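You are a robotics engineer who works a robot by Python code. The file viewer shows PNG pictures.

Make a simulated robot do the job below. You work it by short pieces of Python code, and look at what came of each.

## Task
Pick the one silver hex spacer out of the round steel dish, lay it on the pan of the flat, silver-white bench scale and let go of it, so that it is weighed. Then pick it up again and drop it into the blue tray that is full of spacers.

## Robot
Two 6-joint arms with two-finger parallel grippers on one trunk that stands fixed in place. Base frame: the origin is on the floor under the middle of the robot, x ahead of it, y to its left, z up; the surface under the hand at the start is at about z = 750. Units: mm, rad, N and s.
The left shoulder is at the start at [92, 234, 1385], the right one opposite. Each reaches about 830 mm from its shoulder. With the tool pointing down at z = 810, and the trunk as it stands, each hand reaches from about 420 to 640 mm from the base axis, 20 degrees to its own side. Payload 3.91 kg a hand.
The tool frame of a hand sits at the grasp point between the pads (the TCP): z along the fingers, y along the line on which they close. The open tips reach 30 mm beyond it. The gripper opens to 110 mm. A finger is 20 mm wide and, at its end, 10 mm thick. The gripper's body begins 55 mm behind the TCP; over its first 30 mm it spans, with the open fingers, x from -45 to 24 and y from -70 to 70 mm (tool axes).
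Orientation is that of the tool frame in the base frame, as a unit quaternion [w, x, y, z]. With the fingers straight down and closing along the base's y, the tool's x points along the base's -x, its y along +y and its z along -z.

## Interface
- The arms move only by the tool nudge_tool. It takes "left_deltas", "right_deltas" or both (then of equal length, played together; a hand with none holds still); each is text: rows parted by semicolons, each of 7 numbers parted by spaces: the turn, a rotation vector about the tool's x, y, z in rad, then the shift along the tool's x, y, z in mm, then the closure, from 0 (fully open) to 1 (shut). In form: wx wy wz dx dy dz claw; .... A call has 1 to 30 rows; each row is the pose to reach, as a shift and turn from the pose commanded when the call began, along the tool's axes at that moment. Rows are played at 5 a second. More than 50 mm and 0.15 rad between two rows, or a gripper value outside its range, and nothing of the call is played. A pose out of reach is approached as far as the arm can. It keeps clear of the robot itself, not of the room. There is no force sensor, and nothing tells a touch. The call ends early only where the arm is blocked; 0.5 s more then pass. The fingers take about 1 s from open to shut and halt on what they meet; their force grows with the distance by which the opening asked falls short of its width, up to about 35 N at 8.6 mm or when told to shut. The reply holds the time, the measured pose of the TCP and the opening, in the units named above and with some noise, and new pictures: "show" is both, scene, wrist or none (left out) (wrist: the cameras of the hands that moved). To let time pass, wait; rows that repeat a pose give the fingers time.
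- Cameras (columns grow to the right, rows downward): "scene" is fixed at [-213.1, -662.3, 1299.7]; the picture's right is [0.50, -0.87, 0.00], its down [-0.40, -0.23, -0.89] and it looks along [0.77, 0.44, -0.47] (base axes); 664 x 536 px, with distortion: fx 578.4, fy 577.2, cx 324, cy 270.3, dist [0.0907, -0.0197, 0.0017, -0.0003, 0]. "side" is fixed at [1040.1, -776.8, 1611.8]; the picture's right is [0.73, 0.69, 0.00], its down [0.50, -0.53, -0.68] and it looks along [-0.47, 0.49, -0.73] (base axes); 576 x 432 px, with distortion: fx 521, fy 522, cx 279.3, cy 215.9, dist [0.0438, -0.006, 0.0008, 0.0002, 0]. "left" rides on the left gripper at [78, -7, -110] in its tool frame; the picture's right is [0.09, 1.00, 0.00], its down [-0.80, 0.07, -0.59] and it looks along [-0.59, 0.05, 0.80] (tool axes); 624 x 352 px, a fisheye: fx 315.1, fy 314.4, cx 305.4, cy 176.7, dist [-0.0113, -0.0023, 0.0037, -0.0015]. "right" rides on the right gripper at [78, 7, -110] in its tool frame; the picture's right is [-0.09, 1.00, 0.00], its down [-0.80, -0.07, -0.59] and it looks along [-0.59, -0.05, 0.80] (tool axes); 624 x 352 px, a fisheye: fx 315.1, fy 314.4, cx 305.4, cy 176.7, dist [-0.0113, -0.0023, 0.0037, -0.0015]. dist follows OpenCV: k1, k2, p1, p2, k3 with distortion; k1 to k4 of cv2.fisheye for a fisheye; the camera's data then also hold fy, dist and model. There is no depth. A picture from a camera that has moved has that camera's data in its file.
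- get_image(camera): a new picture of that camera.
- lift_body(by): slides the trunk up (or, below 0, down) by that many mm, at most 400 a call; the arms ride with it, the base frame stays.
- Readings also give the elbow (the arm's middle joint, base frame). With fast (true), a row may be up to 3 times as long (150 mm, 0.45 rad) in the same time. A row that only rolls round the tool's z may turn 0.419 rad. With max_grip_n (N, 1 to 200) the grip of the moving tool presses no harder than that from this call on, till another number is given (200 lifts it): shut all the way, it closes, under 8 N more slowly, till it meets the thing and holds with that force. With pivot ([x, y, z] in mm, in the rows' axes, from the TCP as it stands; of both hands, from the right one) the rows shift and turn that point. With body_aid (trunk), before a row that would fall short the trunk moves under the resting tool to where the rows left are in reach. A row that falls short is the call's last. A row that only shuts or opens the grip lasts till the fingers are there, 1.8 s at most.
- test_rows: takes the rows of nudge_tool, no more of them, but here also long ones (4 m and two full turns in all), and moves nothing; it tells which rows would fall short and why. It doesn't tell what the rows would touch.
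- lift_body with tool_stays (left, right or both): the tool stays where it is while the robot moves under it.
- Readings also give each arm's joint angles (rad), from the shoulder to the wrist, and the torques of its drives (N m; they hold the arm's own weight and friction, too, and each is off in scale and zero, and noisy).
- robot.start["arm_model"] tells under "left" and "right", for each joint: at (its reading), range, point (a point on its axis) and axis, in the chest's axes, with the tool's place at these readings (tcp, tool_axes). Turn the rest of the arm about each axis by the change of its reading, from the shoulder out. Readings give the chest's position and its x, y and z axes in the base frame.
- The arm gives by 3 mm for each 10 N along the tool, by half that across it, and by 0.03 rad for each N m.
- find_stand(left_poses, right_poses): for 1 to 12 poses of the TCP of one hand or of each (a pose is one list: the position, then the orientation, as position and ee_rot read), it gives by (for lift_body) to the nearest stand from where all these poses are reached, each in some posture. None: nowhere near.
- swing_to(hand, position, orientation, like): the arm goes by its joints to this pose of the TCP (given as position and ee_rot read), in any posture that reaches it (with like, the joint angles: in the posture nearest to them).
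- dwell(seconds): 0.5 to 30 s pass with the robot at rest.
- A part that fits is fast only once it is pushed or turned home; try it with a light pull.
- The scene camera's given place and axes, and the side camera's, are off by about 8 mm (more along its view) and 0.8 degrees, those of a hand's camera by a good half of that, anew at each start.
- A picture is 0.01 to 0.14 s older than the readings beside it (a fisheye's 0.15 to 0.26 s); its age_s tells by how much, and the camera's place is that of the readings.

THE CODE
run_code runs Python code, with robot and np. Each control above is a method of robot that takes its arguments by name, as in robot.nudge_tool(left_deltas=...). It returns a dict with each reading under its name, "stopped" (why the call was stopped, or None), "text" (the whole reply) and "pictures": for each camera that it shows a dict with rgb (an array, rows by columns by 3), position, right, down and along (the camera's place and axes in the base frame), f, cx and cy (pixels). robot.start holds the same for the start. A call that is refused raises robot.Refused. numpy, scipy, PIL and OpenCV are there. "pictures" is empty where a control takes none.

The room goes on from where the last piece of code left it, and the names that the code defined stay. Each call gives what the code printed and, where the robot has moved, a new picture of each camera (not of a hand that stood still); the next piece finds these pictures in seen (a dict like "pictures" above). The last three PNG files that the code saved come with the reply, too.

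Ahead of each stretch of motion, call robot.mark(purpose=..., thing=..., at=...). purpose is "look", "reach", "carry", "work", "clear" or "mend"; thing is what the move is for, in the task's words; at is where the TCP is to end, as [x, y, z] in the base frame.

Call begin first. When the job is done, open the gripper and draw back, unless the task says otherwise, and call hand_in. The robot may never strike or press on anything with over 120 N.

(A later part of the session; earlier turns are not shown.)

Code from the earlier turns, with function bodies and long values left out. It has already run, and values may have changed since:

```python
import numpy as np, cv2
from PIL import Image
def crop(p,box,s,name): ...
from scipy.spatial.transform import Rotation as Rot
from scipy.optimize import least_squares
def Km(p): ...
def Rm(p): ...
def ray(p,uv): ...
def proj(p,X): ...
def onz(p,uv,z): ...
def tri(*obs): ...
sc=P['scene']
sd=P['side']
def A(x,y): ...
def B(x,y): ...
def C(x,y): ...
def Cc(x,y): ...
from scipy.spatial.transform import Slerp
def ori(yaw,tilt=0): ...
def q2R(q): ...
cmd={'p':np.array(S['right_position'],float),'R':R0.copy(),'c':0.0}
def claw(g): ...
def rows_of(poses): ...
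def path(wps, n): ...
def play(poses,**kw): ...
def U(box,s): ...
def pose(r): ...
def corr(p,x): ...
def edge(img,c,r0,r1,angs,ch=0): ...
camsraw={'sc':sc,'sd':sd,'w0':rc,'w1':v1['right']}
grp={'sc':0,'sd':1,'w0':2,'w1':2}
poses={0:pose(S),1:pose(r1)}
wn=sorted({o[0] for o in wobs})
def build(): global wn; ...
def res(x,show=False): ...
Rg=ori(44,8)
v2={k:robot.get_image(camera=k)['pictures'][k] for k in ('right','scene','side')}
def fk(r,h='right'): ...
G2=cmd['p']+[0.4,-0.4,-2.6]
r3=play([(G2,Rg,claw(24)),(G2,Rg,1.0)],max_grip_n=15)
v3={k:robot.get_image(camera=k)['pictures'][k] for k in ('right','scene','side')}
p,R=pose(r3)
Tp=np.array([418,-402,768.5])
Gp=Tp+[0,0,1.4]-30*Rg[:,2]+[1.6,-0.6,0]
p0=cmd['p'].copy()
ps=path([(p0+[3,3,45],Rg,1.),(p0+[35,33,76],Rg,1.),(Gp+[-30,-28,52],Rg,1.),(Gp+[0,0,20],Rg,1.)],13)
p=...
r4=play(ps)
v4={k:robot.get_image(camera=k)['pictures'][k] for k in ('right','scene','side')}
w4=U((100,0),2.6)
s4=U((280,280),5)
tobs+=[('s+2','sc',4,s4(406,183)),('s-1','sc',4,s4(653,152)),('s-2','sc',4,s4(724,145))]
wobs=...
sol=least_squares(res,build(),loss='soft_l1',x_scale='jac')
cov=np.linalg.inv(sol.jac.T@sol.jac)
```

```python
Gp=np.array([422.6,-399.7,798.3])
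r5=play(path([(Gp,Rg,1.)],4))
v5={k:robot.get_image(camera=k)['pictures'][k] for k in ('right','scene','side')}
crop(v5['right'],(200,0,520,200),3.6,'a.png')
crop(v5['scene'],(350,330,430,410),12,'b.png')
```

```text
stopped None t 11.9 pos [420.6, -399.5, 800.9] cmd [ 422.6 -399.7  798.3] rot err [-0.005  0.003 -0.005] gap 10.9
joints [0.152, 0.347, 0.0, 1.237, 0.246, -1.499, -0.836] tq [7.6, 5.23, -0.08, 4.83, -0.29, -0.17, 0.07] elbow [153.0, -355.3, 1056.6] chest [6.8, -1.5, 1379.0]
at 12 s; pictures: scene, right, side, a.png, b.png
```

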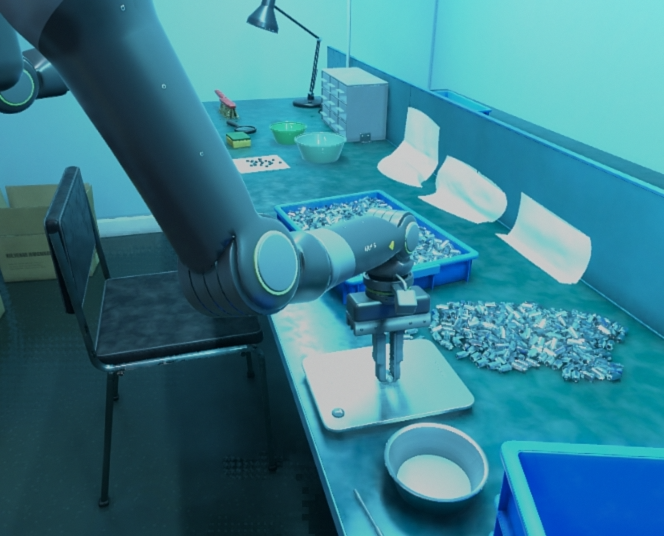

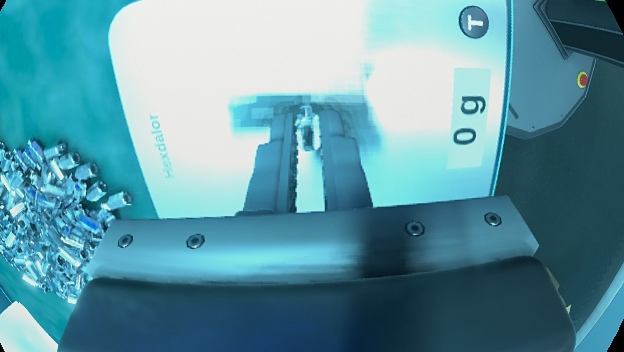

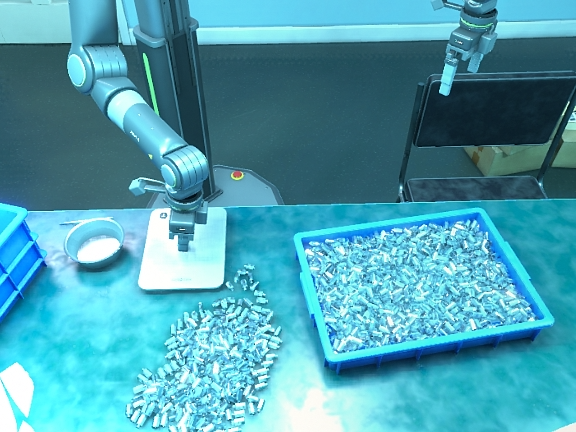

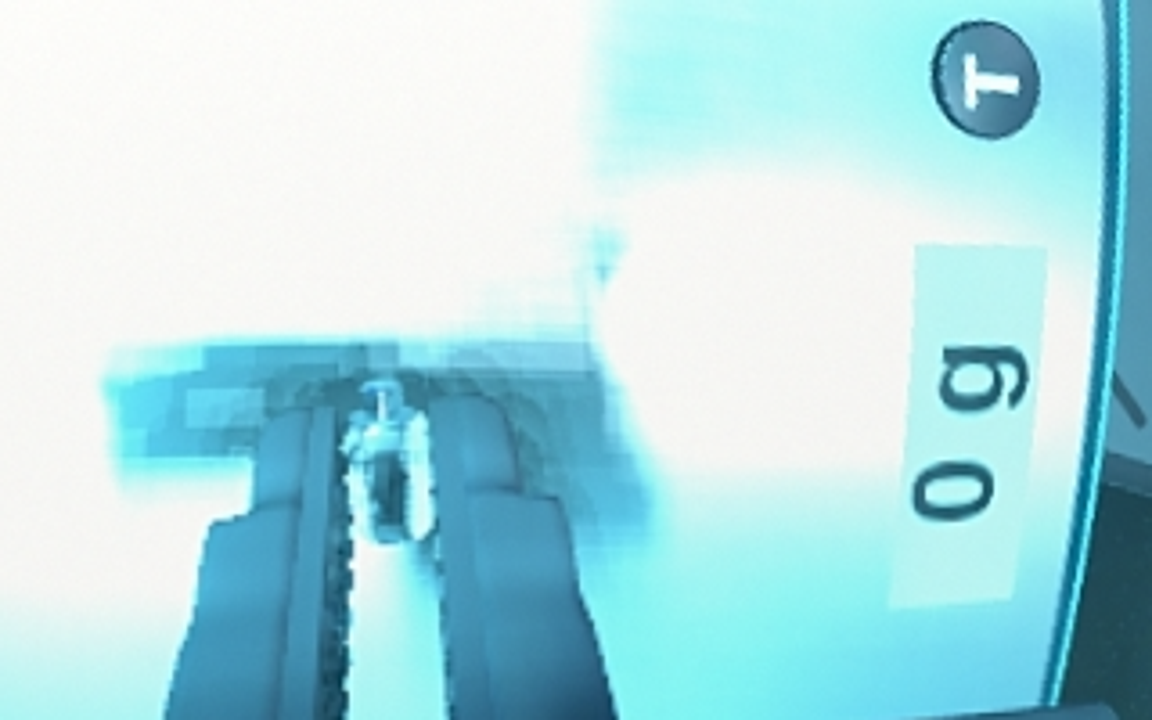

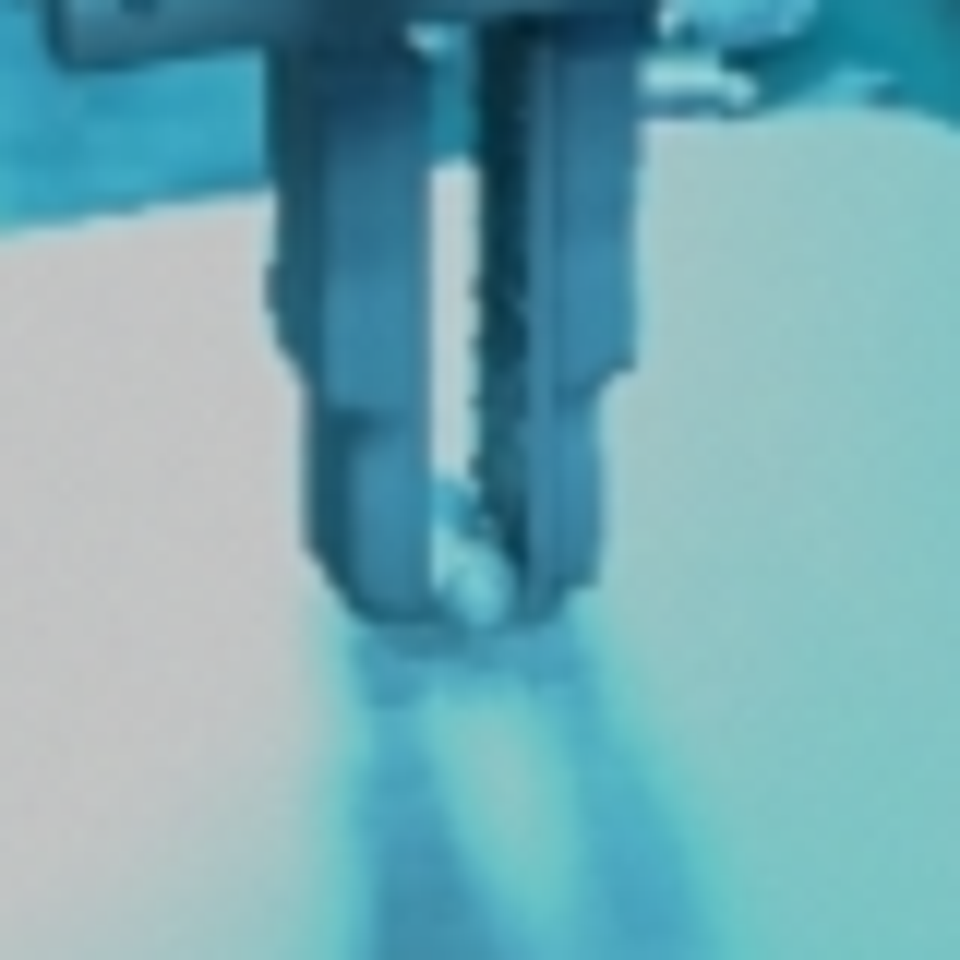

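```python
Gp=np.array([422.6,-399.7,796.6])
r6=play([(Gp,Rg,1.)])
v6={k:robot.get_image(camera=k)['pictures'][k] for k in ('right','scene')}
crop(v6['right'],(200,0,520,200),3.6,'a.png')
crop(v6['scene'],(350,330,430,410),12,'b.png')
```

```text
stopped None t 12.6 pos [419.9, -399.3, 799.3] cmd [ 422.6 -399.7  796.6] rot err [-0.005  0.003 -0.005] gap 10.9
joints [0.152, 0.346, 0.0, 1.23, 0.246, -1.492, -0.838] tq [8.47, 4.88, 0.13, 4.37, -0.26, -0.15, 0.09] elbow [153.0, -355.3, 1056.6] chest [6.5, -1.4, 1379.0]
at 13 s; pictures: scene, side, a.png, b.png
```

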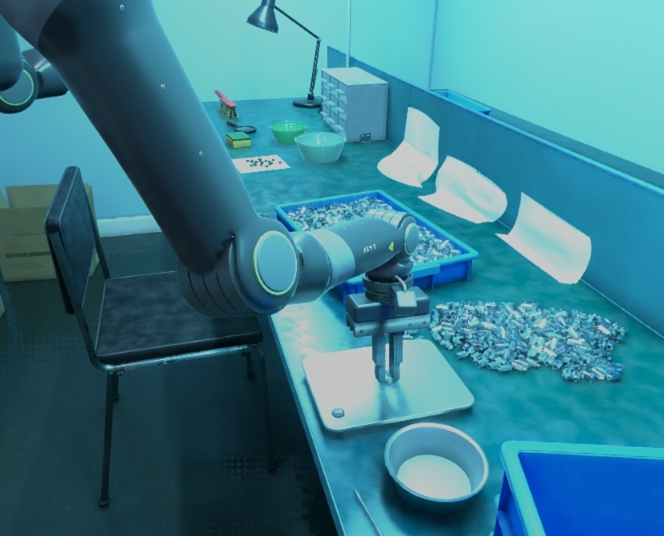

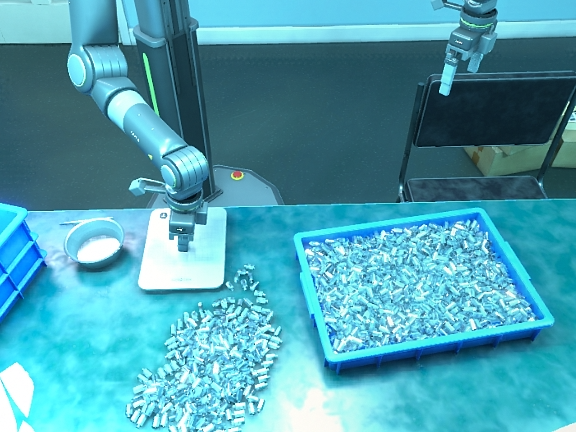

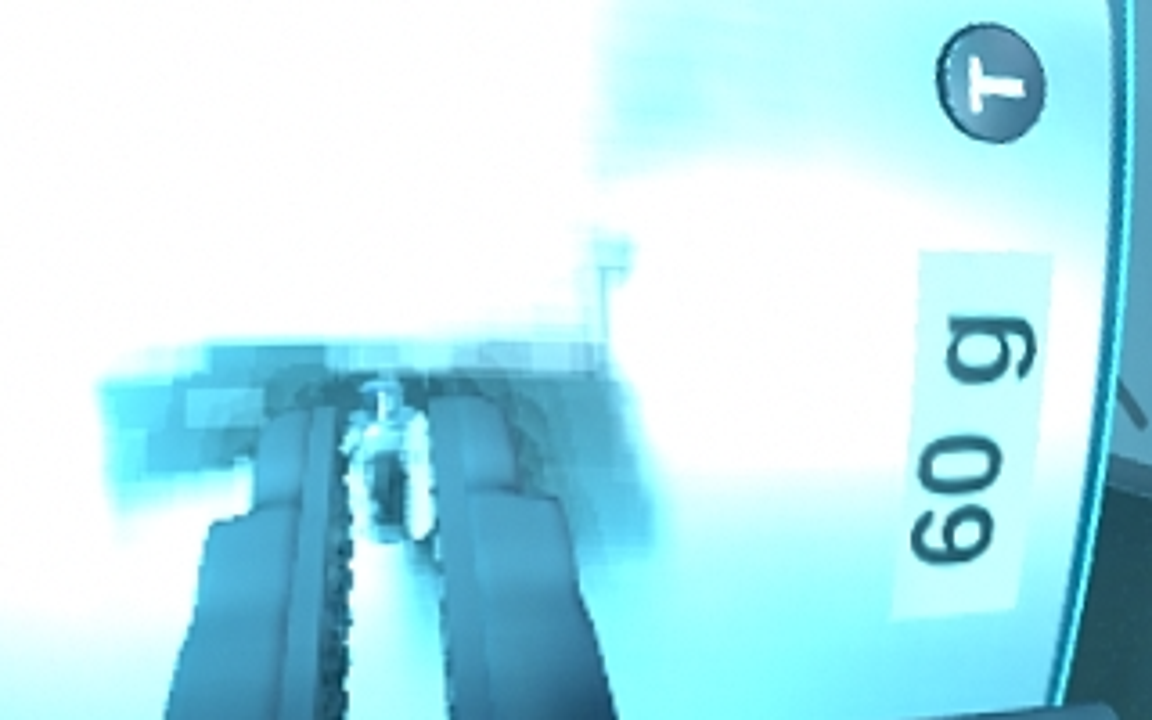

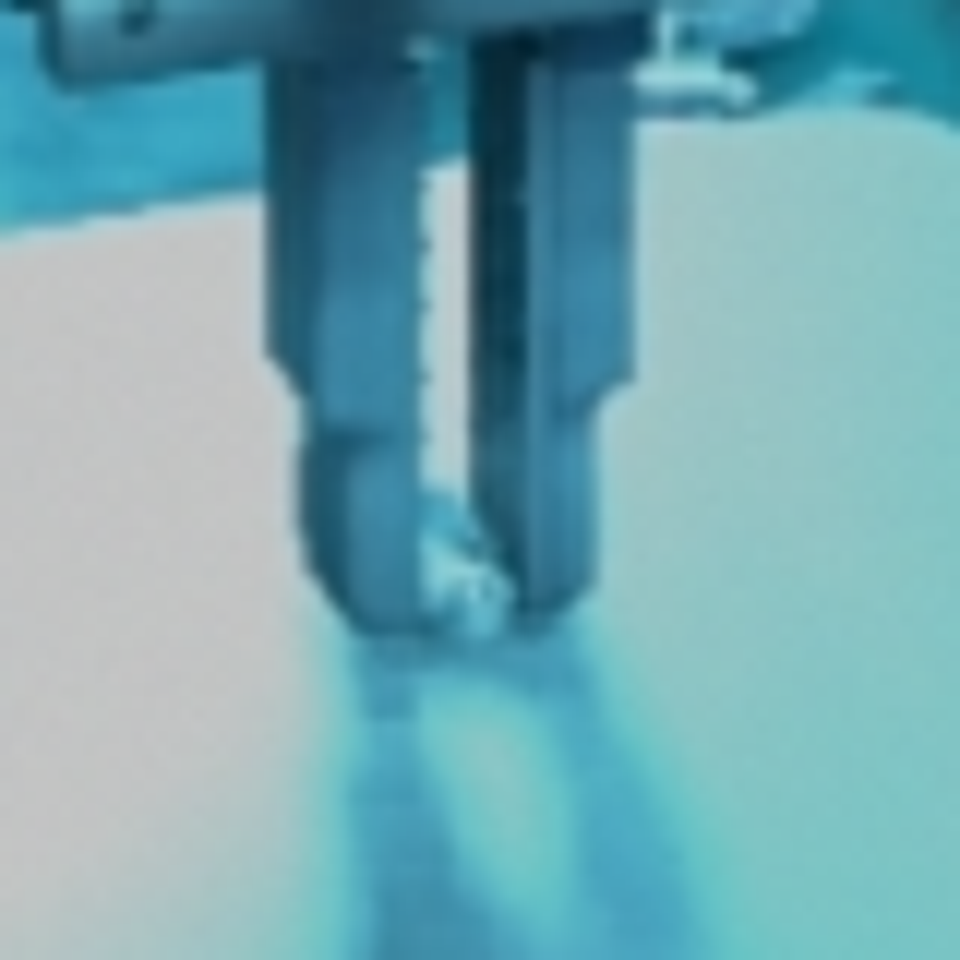

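```python
up=Gp-40*Rg[:,2]
robot.mark(purpose='clear',thing='silver hex spacer on the scale, to be weighed',at=[float(x) for x in up.round(0)])
c=claw(34)
r7=play([(Gp,Rg,c)]+[(Gp-d*Rg[:,2],Rg,c) for d in (6,20,34,40)])
a=robot.get_image(camera='right')['pictures']['right']
r7b=robot.dwell(seconds=2.0)
v7={k:robot.get_image(camera=k)['pictures'][k] for k in ('right','scene','side')}
crop(a,(200,0,520,200),2,'c.png')
crop(v7['right'],(200,0,520,200),3.6,'a.png')
crop(v7['scene'],(350,330,430,410),12,'b.png')
```

```text
stopped None t 14.3 pos [424.3, -395.9, 838.7] cmd [ 426.6 -395.8  836.2] rot err [-0.002 -0.007 -0.005] gap 33.7
joints [0.138, 0.372, 0.0, 1.382, 0.276, -1.62, -0.806] tq [7.58, 5.65, -0.25, 4.44, -0.1, -0.14, 0.1] elbow [151.4, -359.7, 1061.1] chest [6.6, -1.5, 1379.0]
at 16 s; pictures: scene, right, side, c.png, a.png, b.png
```

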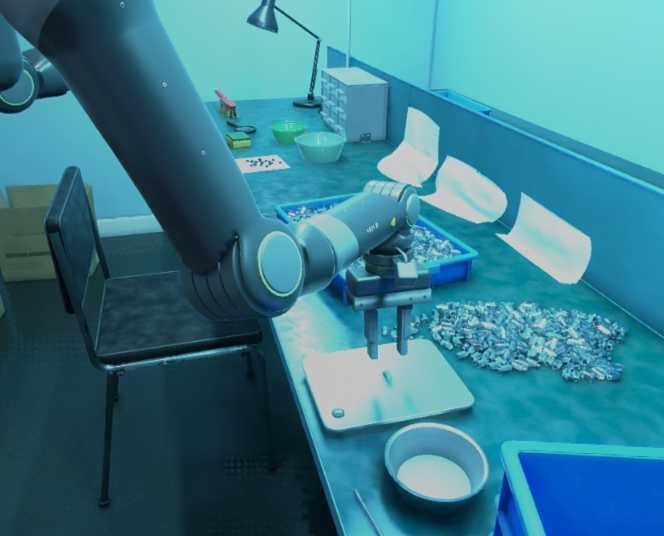

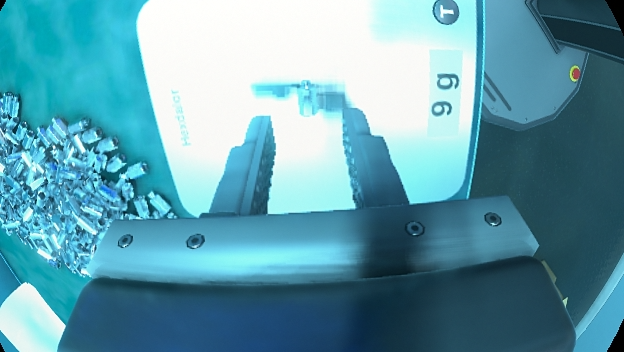

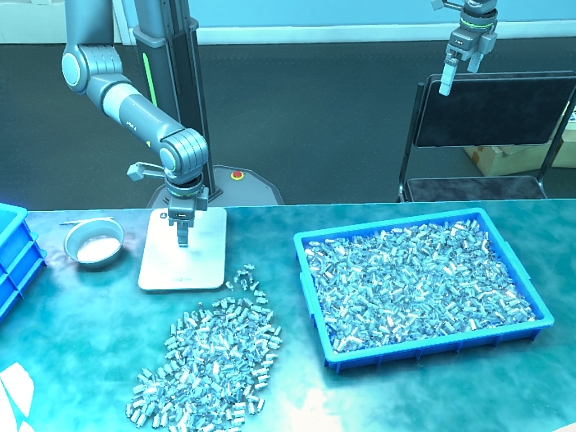

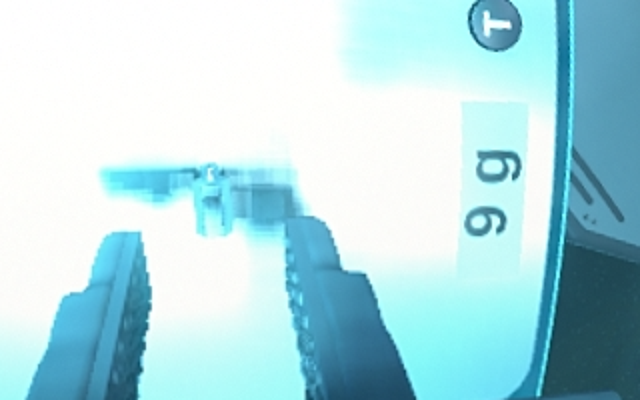

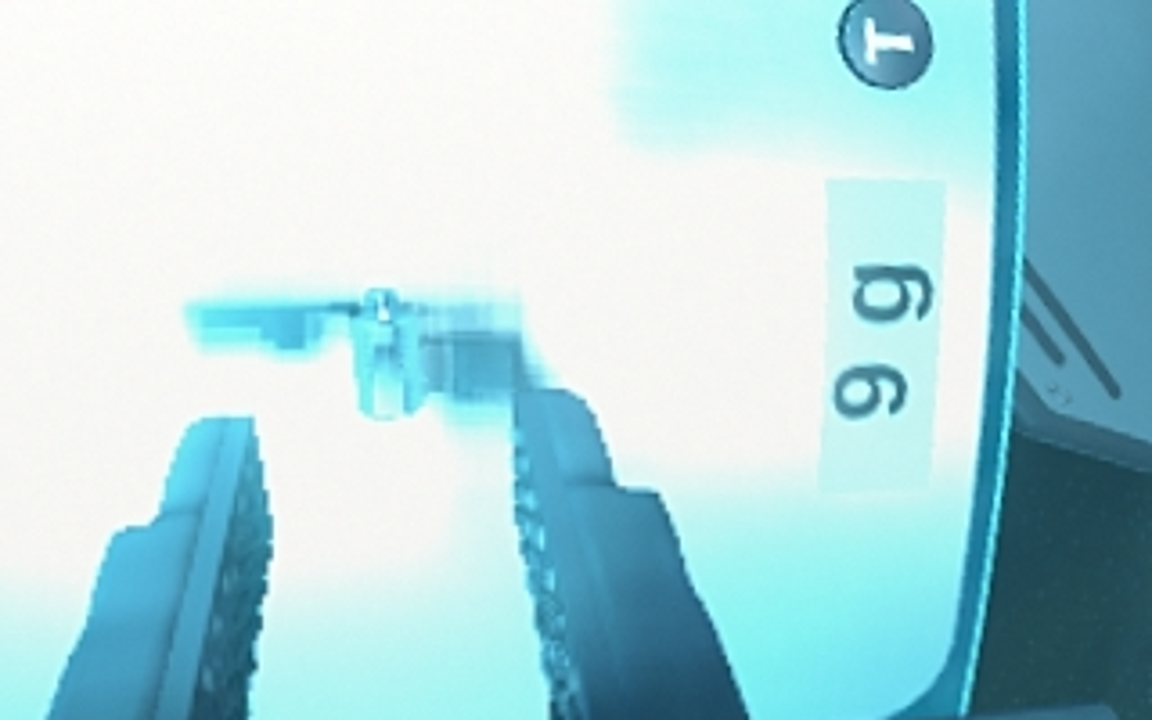

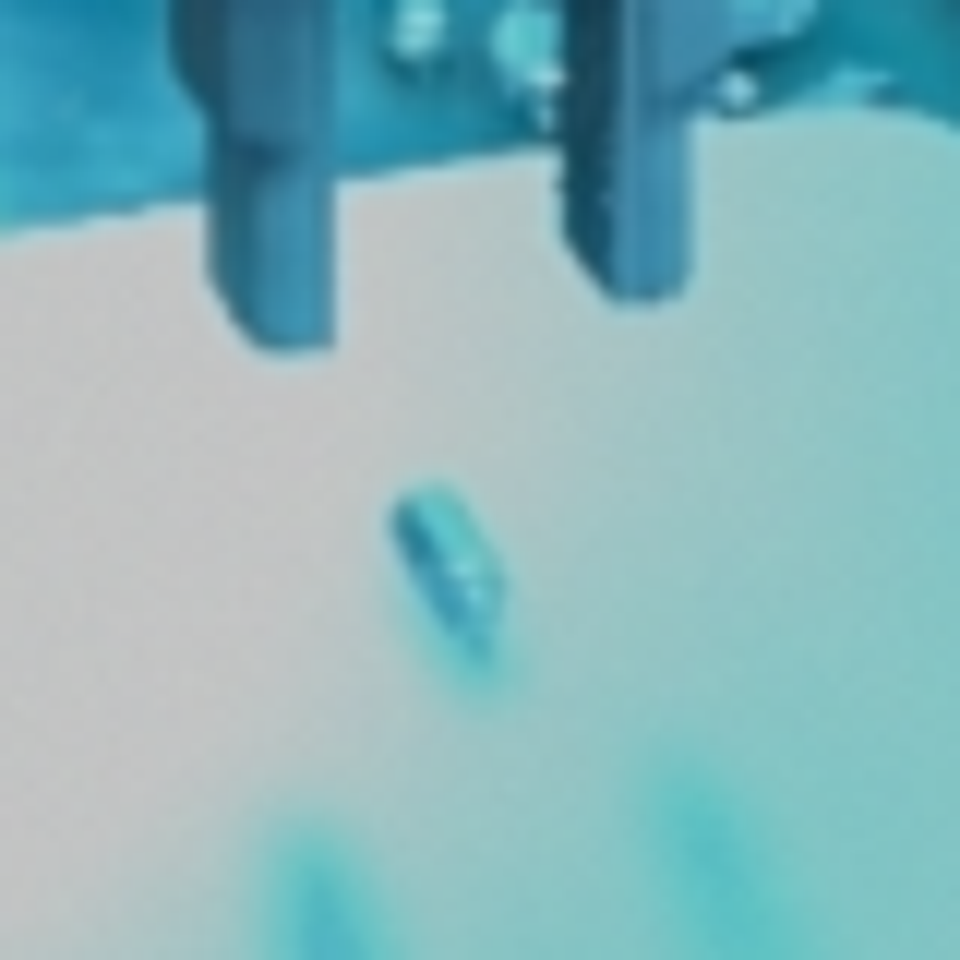

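```python
xw=sol.x[12:18]; w7=U((200,0),3.6)
print('spacer now',onz(corr(v7['right'],xw),w7(387,365),772.5).round(1),'at release',onz(corr(v6['right'],xw),w7(388,478),772.5).round(1))
G3=Gp+[0,0,0.3]
robot.mark(purpose='reach',thing='silver hex spacer on the pan of the scale',at=[float(x) for x in G3.round(0)])
ps=path([(G3,Rg,claw(28))],4)+[(G3,Rg,1.)]
r8=play(ps,max_grip_n=15)
v8={k:robot.get_image(camera=k)['pictures'][k] for k in ('right','scene','side')}
crop(v8['right'],(200,0,520,200),3.6,'a.png')
crop(v8['scene'],(350,330,430,410),12,'b.png')
crop(v8['side'],(280,190,570,385),4,'c.png')
```

```text
spacer now [ 417.  -402.2  772.5] at release [ 416.9 -402.9  772.5]
stopped None t 19.0 pos [419.0, -399.5, 799.2] cmd [ 422.6 -399.7  796.9] rot err [-0.005  0.003 -0.007] gap 10.8
joints [0.148, 0.347, 0.0, 1.234, 0.248, -1.492, -0.838] tq [7.65, 6.13, -0.07, 4.54, -0.22, -0.16, 0.04] elbow [153.9, -350.7, 1058.2] chest [6.6, -1.5, 1379.0]
at 19 s; pictures: scene, right, side, a.png, b.png, c.png
```

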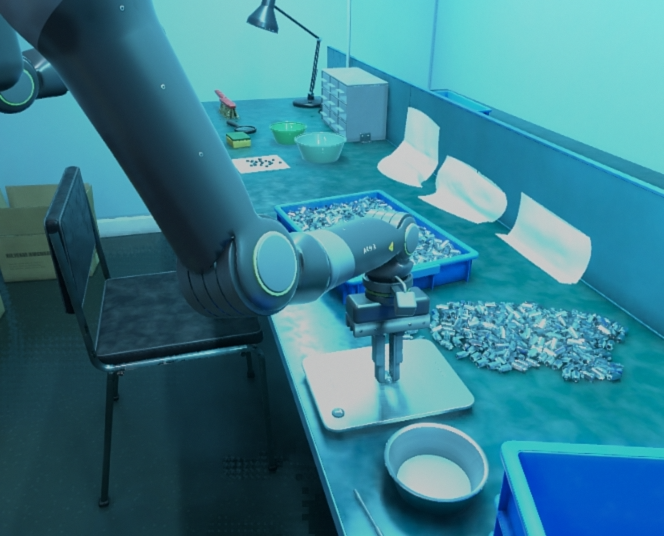

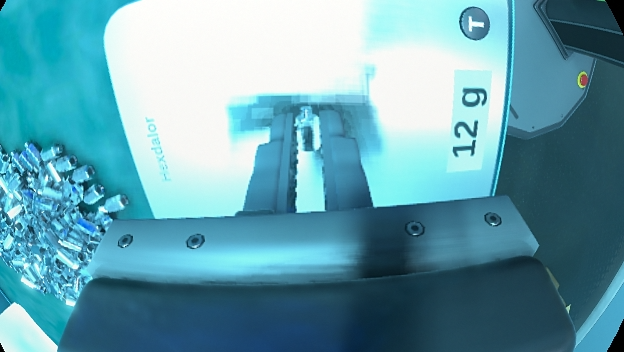

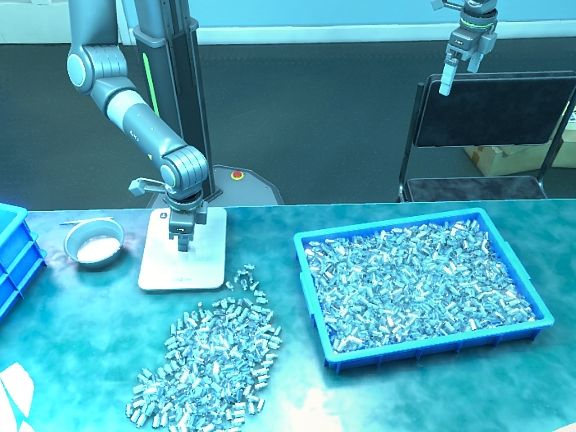

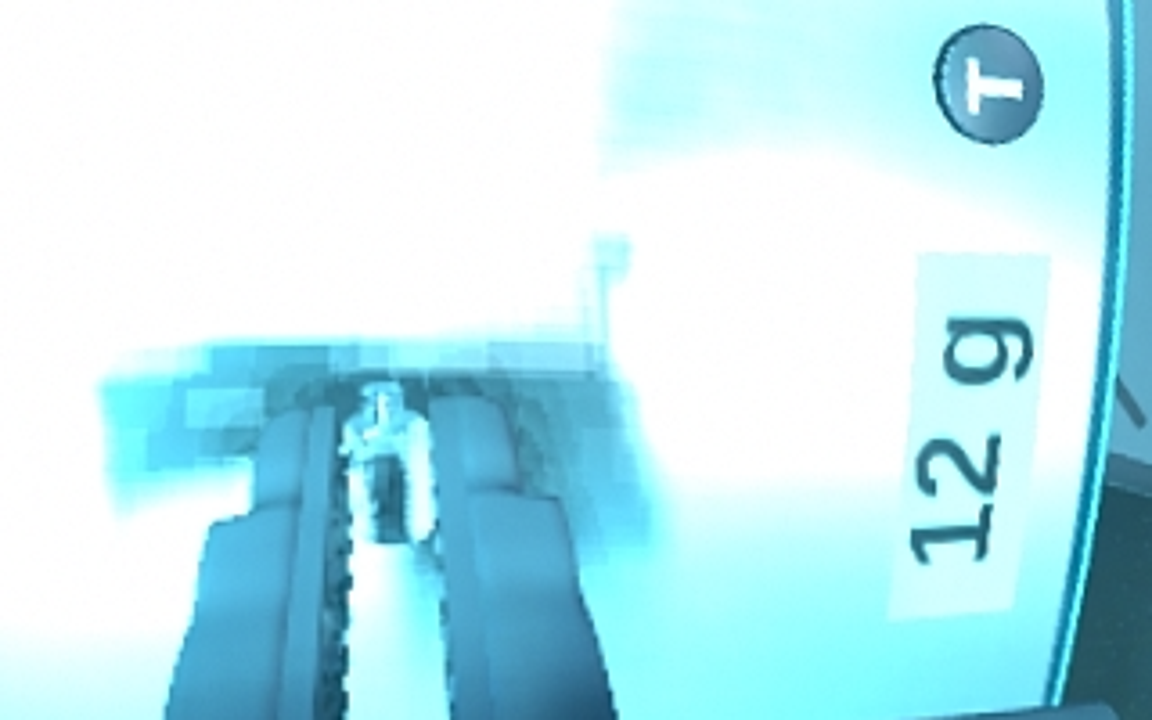

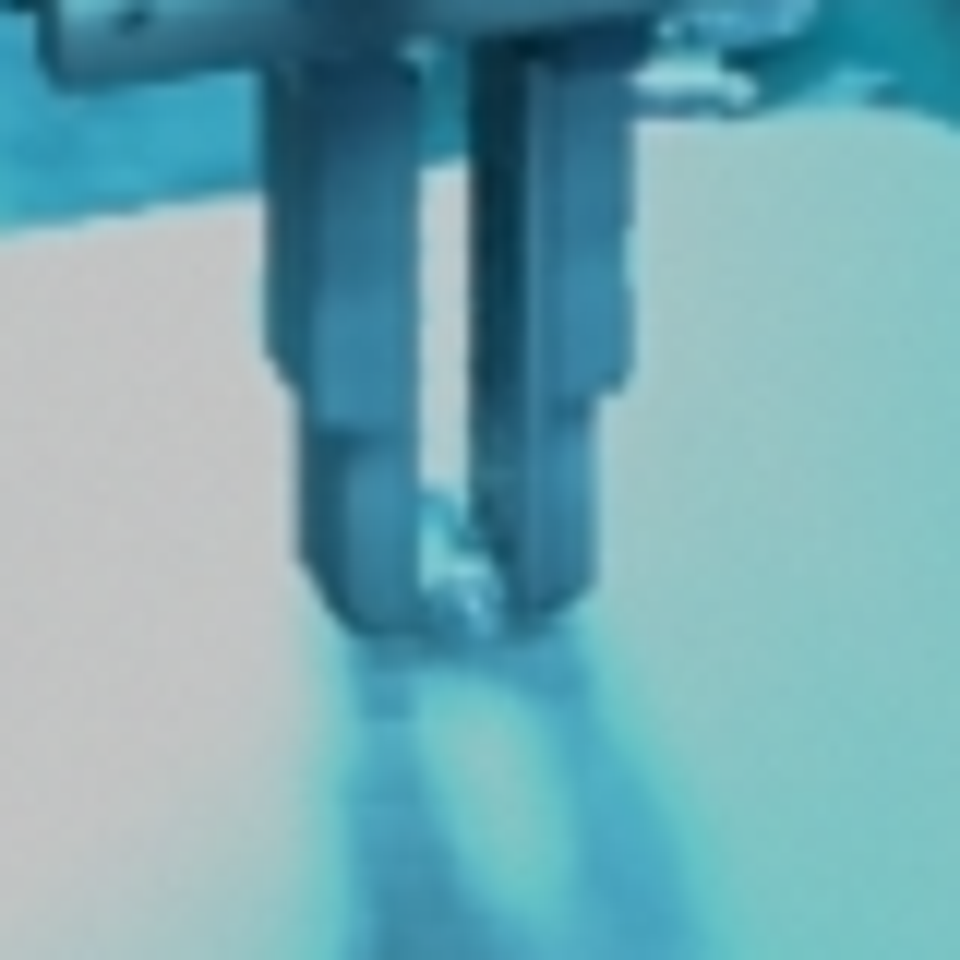

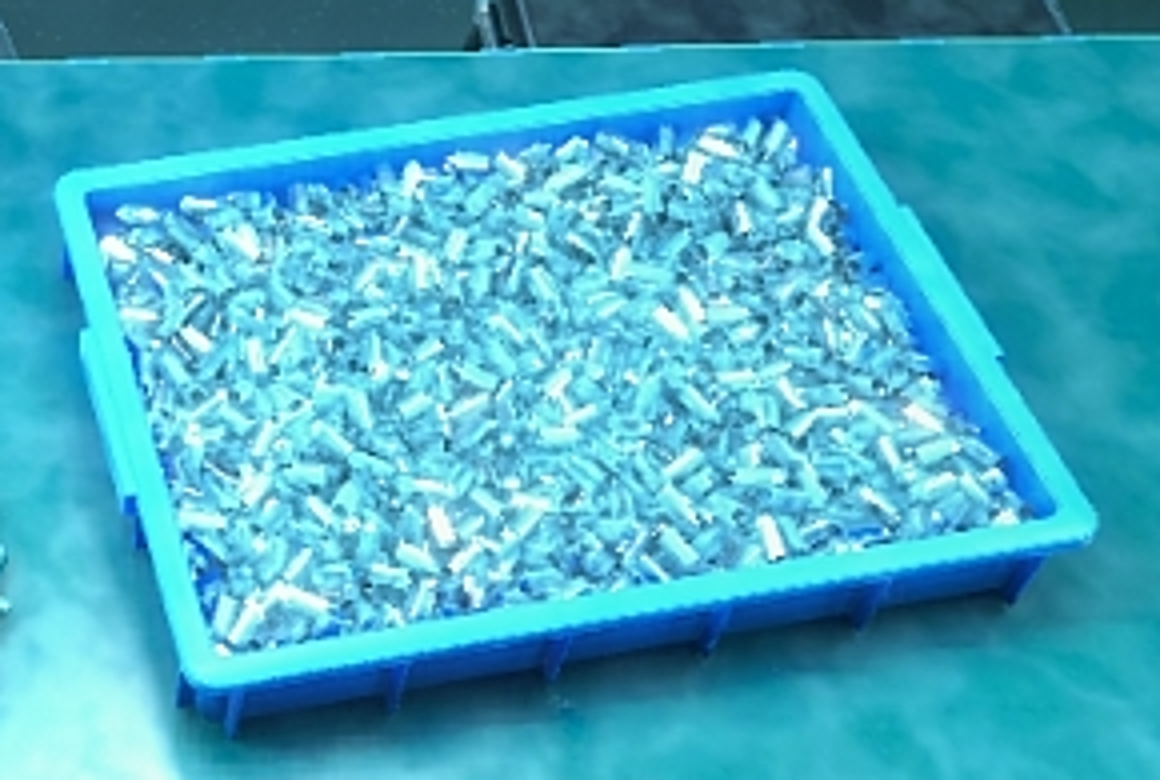

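```python
cs=corr(sc,sol.x[0:6]); cd=corr(sd,sol.x[6:12]); t8=U((280,190),4)
inner=np.array([onz(cd,t8(*uv),805) for uv in [(90,192),(795,88),(1057,515),(218,660)]]); print(inner.round(0))
def margins(p):
    o=[]
    for a,b in zip(inner,np.roll(inner,-1,0)):
        d=(b-a)[:2]/np.linalg.norm((b-a)[:2]); v=np.array(p[:2])-a[:2]; o.append(round(abs(d[0]*v[1]-d[1]*v[0])))
    return o
def plan(tip,yaw,tilt,n=15):
    Rd=ori(yaw,tilt); D=np.array(tip,float)-30*Rd[:,2]; p0=cmd['p']
    sl=Slerp([0,1],Rot.from_matrix([Rg,Rd])); f=lambda s: sl(s).as_matrix()
    return D,Rd,path([(p0+[4,3,35],f(.04),1.),(p0+[65,42,78],f(.3),1.),(D+[-70,-35,30],f(.8),1.),(D,Rd,1.)],n)
for tip,yaw,tilt in [((700,-228,822),15,-30),((700,-228,822),15,-36),((715,-222,822),10,-40),((690,-230,822),15,-30)]:
    D,Rd,ps=plan(tip,yaw,tilt)
    print(tip,tilt,margins(tip),np.linalg.norm(D-190*Rd[:,2]-[85,-236,1382]).round(0),robot.test_rows(right_deltas=rows_of(ps))['text'])
crop(sc,(265,180,490,315),5,'a.png')
```

```text
[[ 604. -239.  805.]
 [ 831.   72.  805.]
 [1043.  -87.  805.]
 [ 816. -398.  805.]]
(700, -228, 822) -30 [71, 318, 193, 66] 629.0 every row is in reach
(700, -228, 822) -36 [71, 318, 193, 66] 622.0 every row is in reach
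(715, -222, 822) -40 [80, 305, 185, 80] 628.0 every row is in reach
(690, -230, 822) -30 [64, 326, 200, 58] 621.0 every row is in reach
at 19 s; pictures: scene, side, a.png
```

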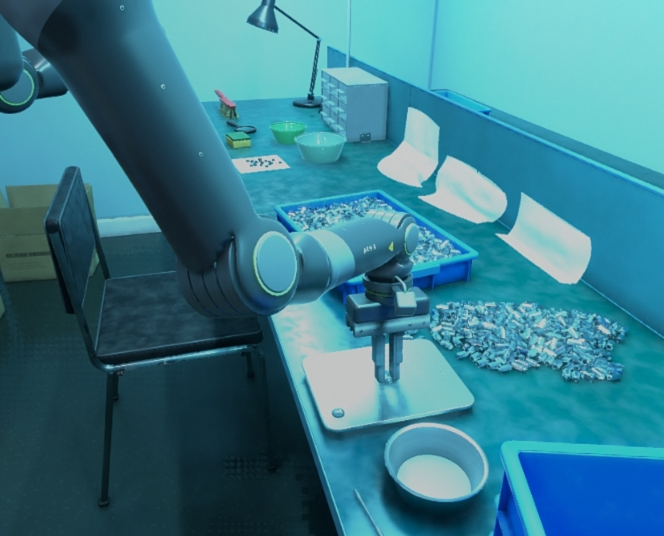

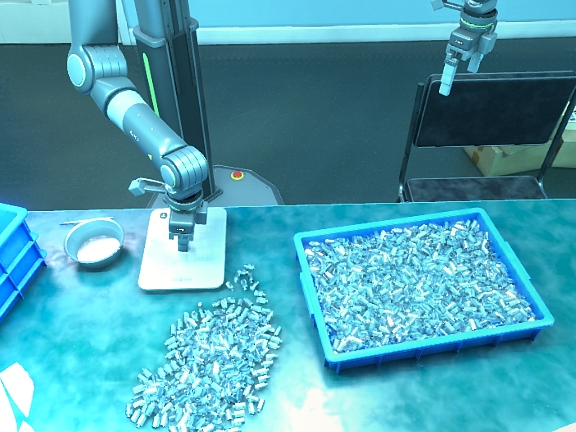

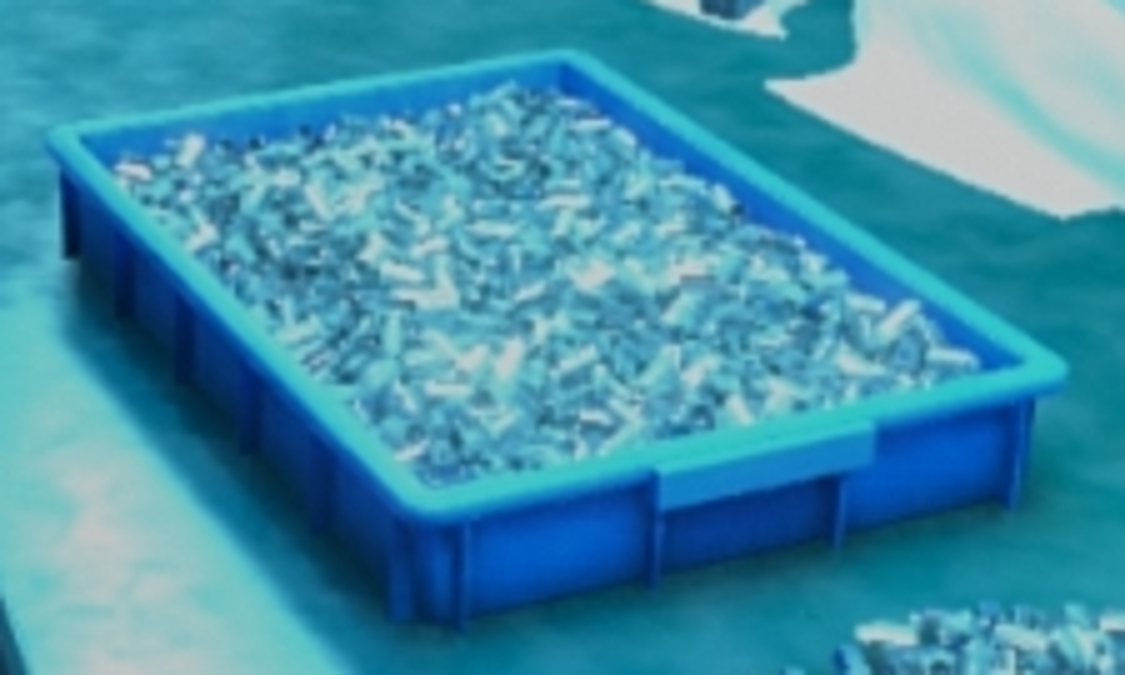

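```python
D,Rd,ps=plan((702,-226,820),12,-35,16)
for p,R,_ in ps: print((p+30*R[:,2]).round(0),end=' ')
print(robot.test_rows(right_deltas=rows_of(ps))['text'])
robot.mark(purpose='carry',thing='silver hex spacer to the blue tray full of spacers',at=[float(x) for x in D.round(0)])
r9=play(ps)
v9={k:robot.get_image(camera=k)['pictures'][k] for k in ('right','scene','side')}
crop(v9['right'],(160,0,460,220),4,'a.png')
crop(v9['scene'],(265,160,490,315),5,'b.png')
crop(v9['side'],(230,150,450,370),4.5,'c.png')
```

```text
[ 420. -402.  779.] [ 423. -400.  794.] [ 428. -397.  809.] [ 443. -387.  825.] [ 467. -372.  839.] [ 492. -356.  845.] [ 517. -339.  845.] [ 542. -320.  846.] [ 569. -300.  846.] [ 594. -282.  847.] [ 619. -266.  847.] [ 642. -254.  847.] [ 662. -244.  840.] [ 679. -236.  832.] [ 693. -230.  825.] [ 702. -226.  820.] every row is in reach
stopped None t 23.3 pos [683.9, -229.2, 847.2] cmd [ 685.2 -229.6  844.6] rot err [-0.001  0.     0.002] gap 0.2
joints [0.585, 0.119, 0.0, 0.726, 0.304, -0.698, -0.264] tq [14.24, 2.4, -0.11, 5.29, 0.08, 0.54, 0.03] elbow [296.1, -257.0, 1102.3] chest [7.2, 0.1, 1378.3]
at 23 s; pictures: scene, right, side, a.png, b.png, c.png
```

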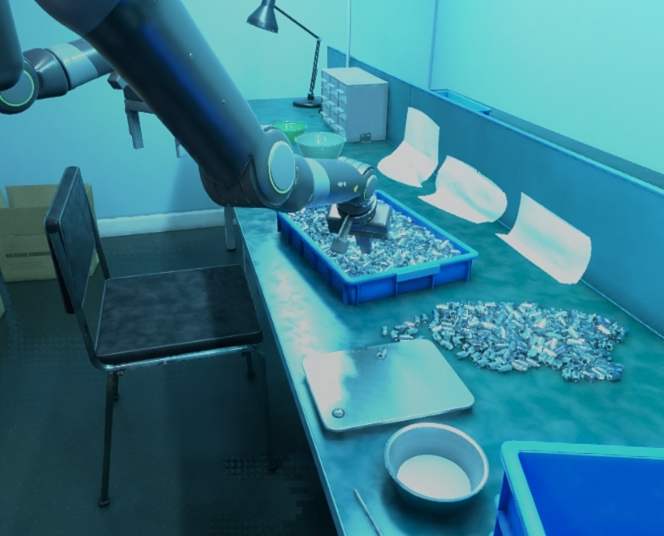

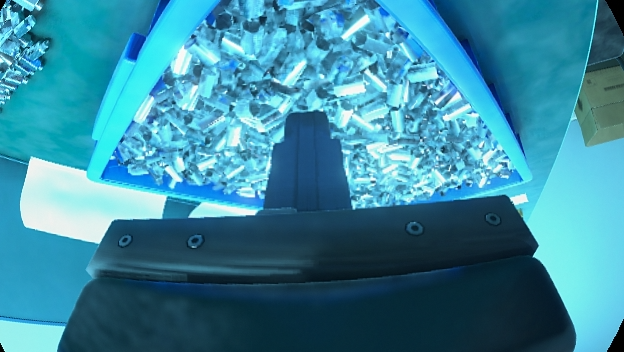

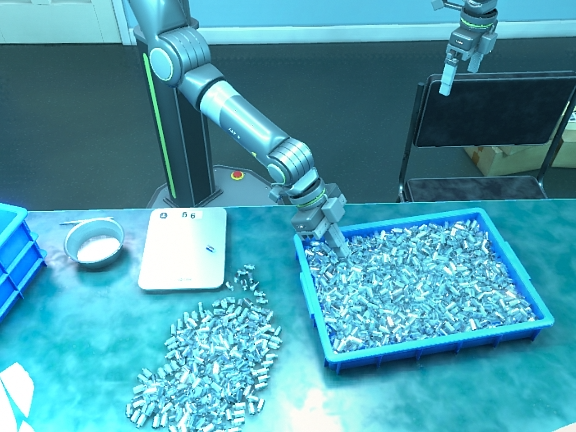

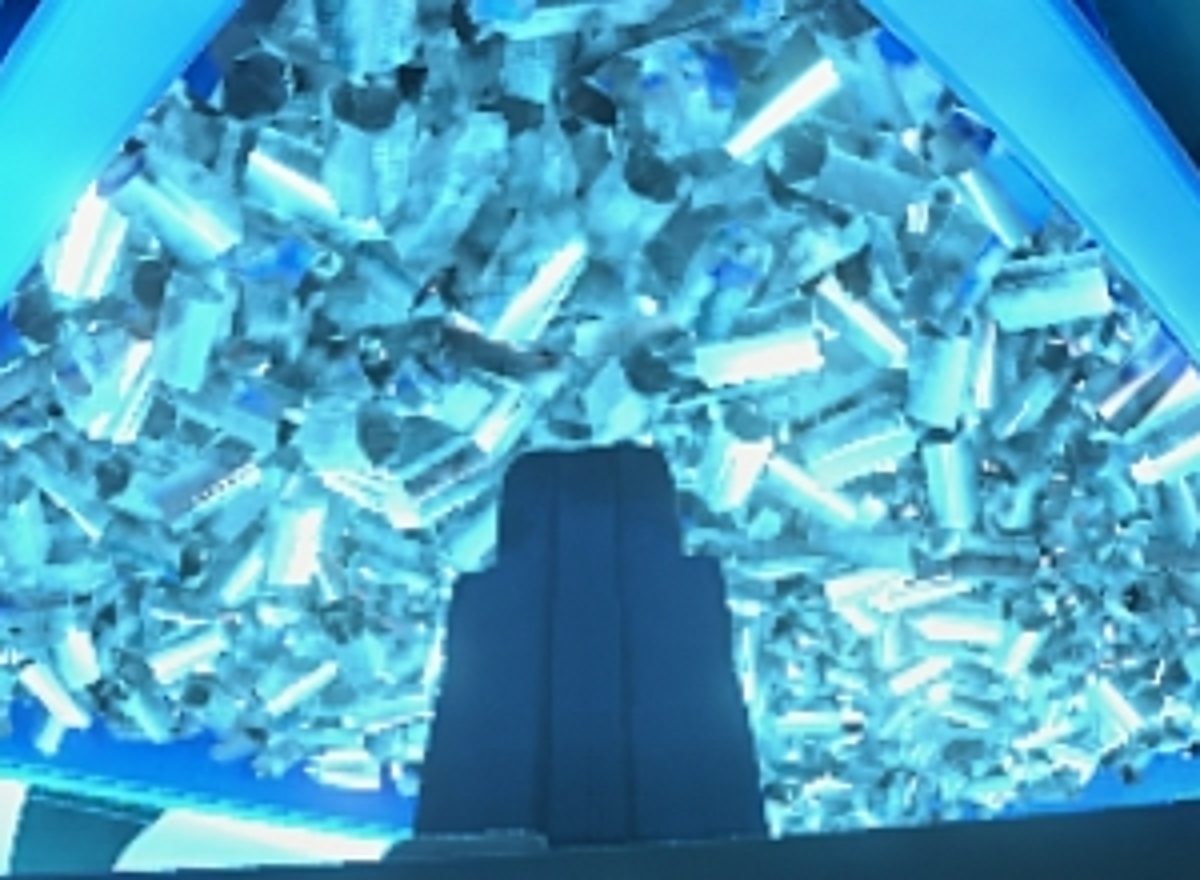

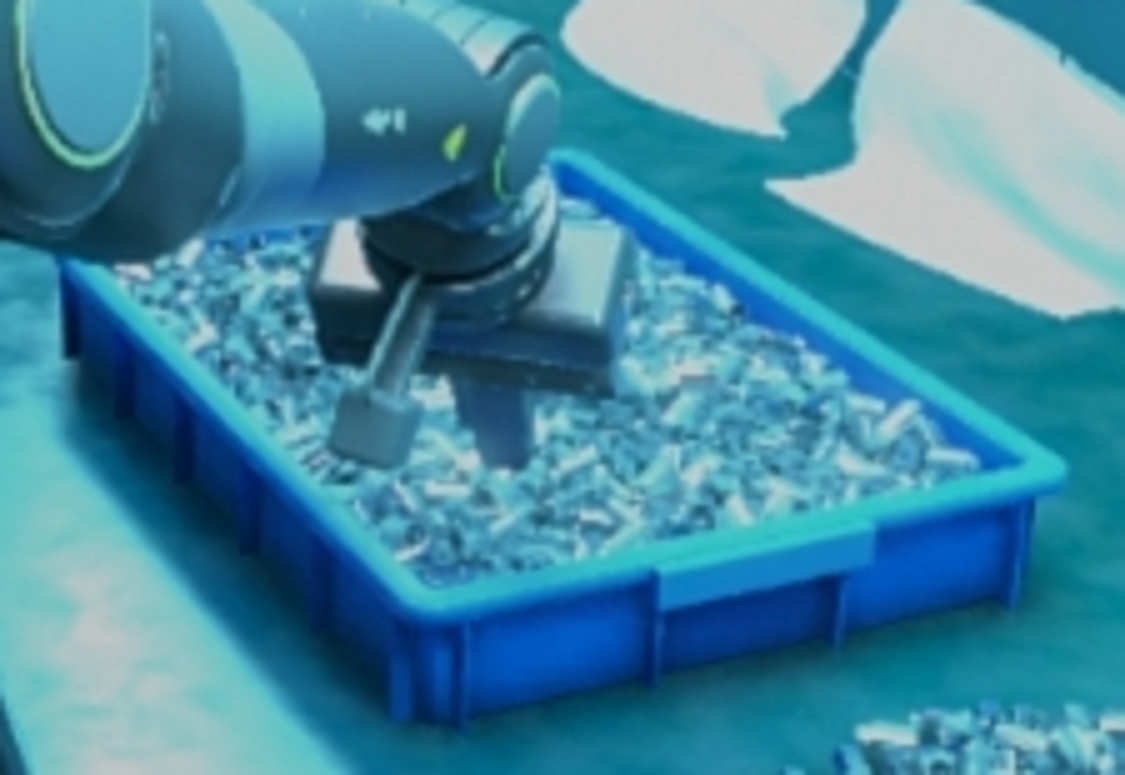

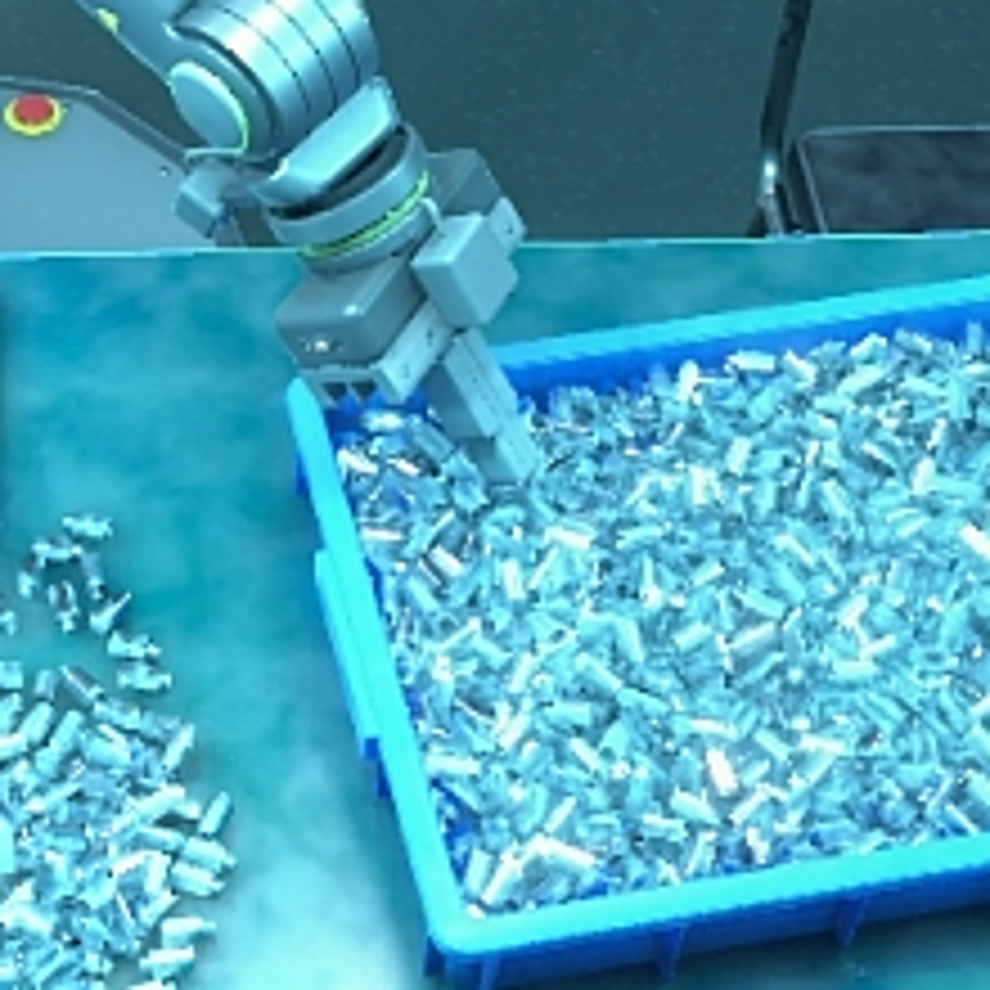

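```python
crop(v9['scene'],(355,330,410,375),18,'a.png')
crop(v9['side'],(185,228,235,270),20,'b.png')
ims=[Image.fromarray(v['right']['rgb']).crop((286,98,330,160)).resize((308,434),Image.BICUBIC) for v in (v2,v3,v4,v5,v6,v8)]
M=Image.new('RGB',(308*3,434*2))
for i,im in enumerate(ims): M.paste(im,(308*(i%3),434*(i//3)))
M.save('c.png')
```

```text
at 23 s; pictures: a.png, b.png, c.png
```

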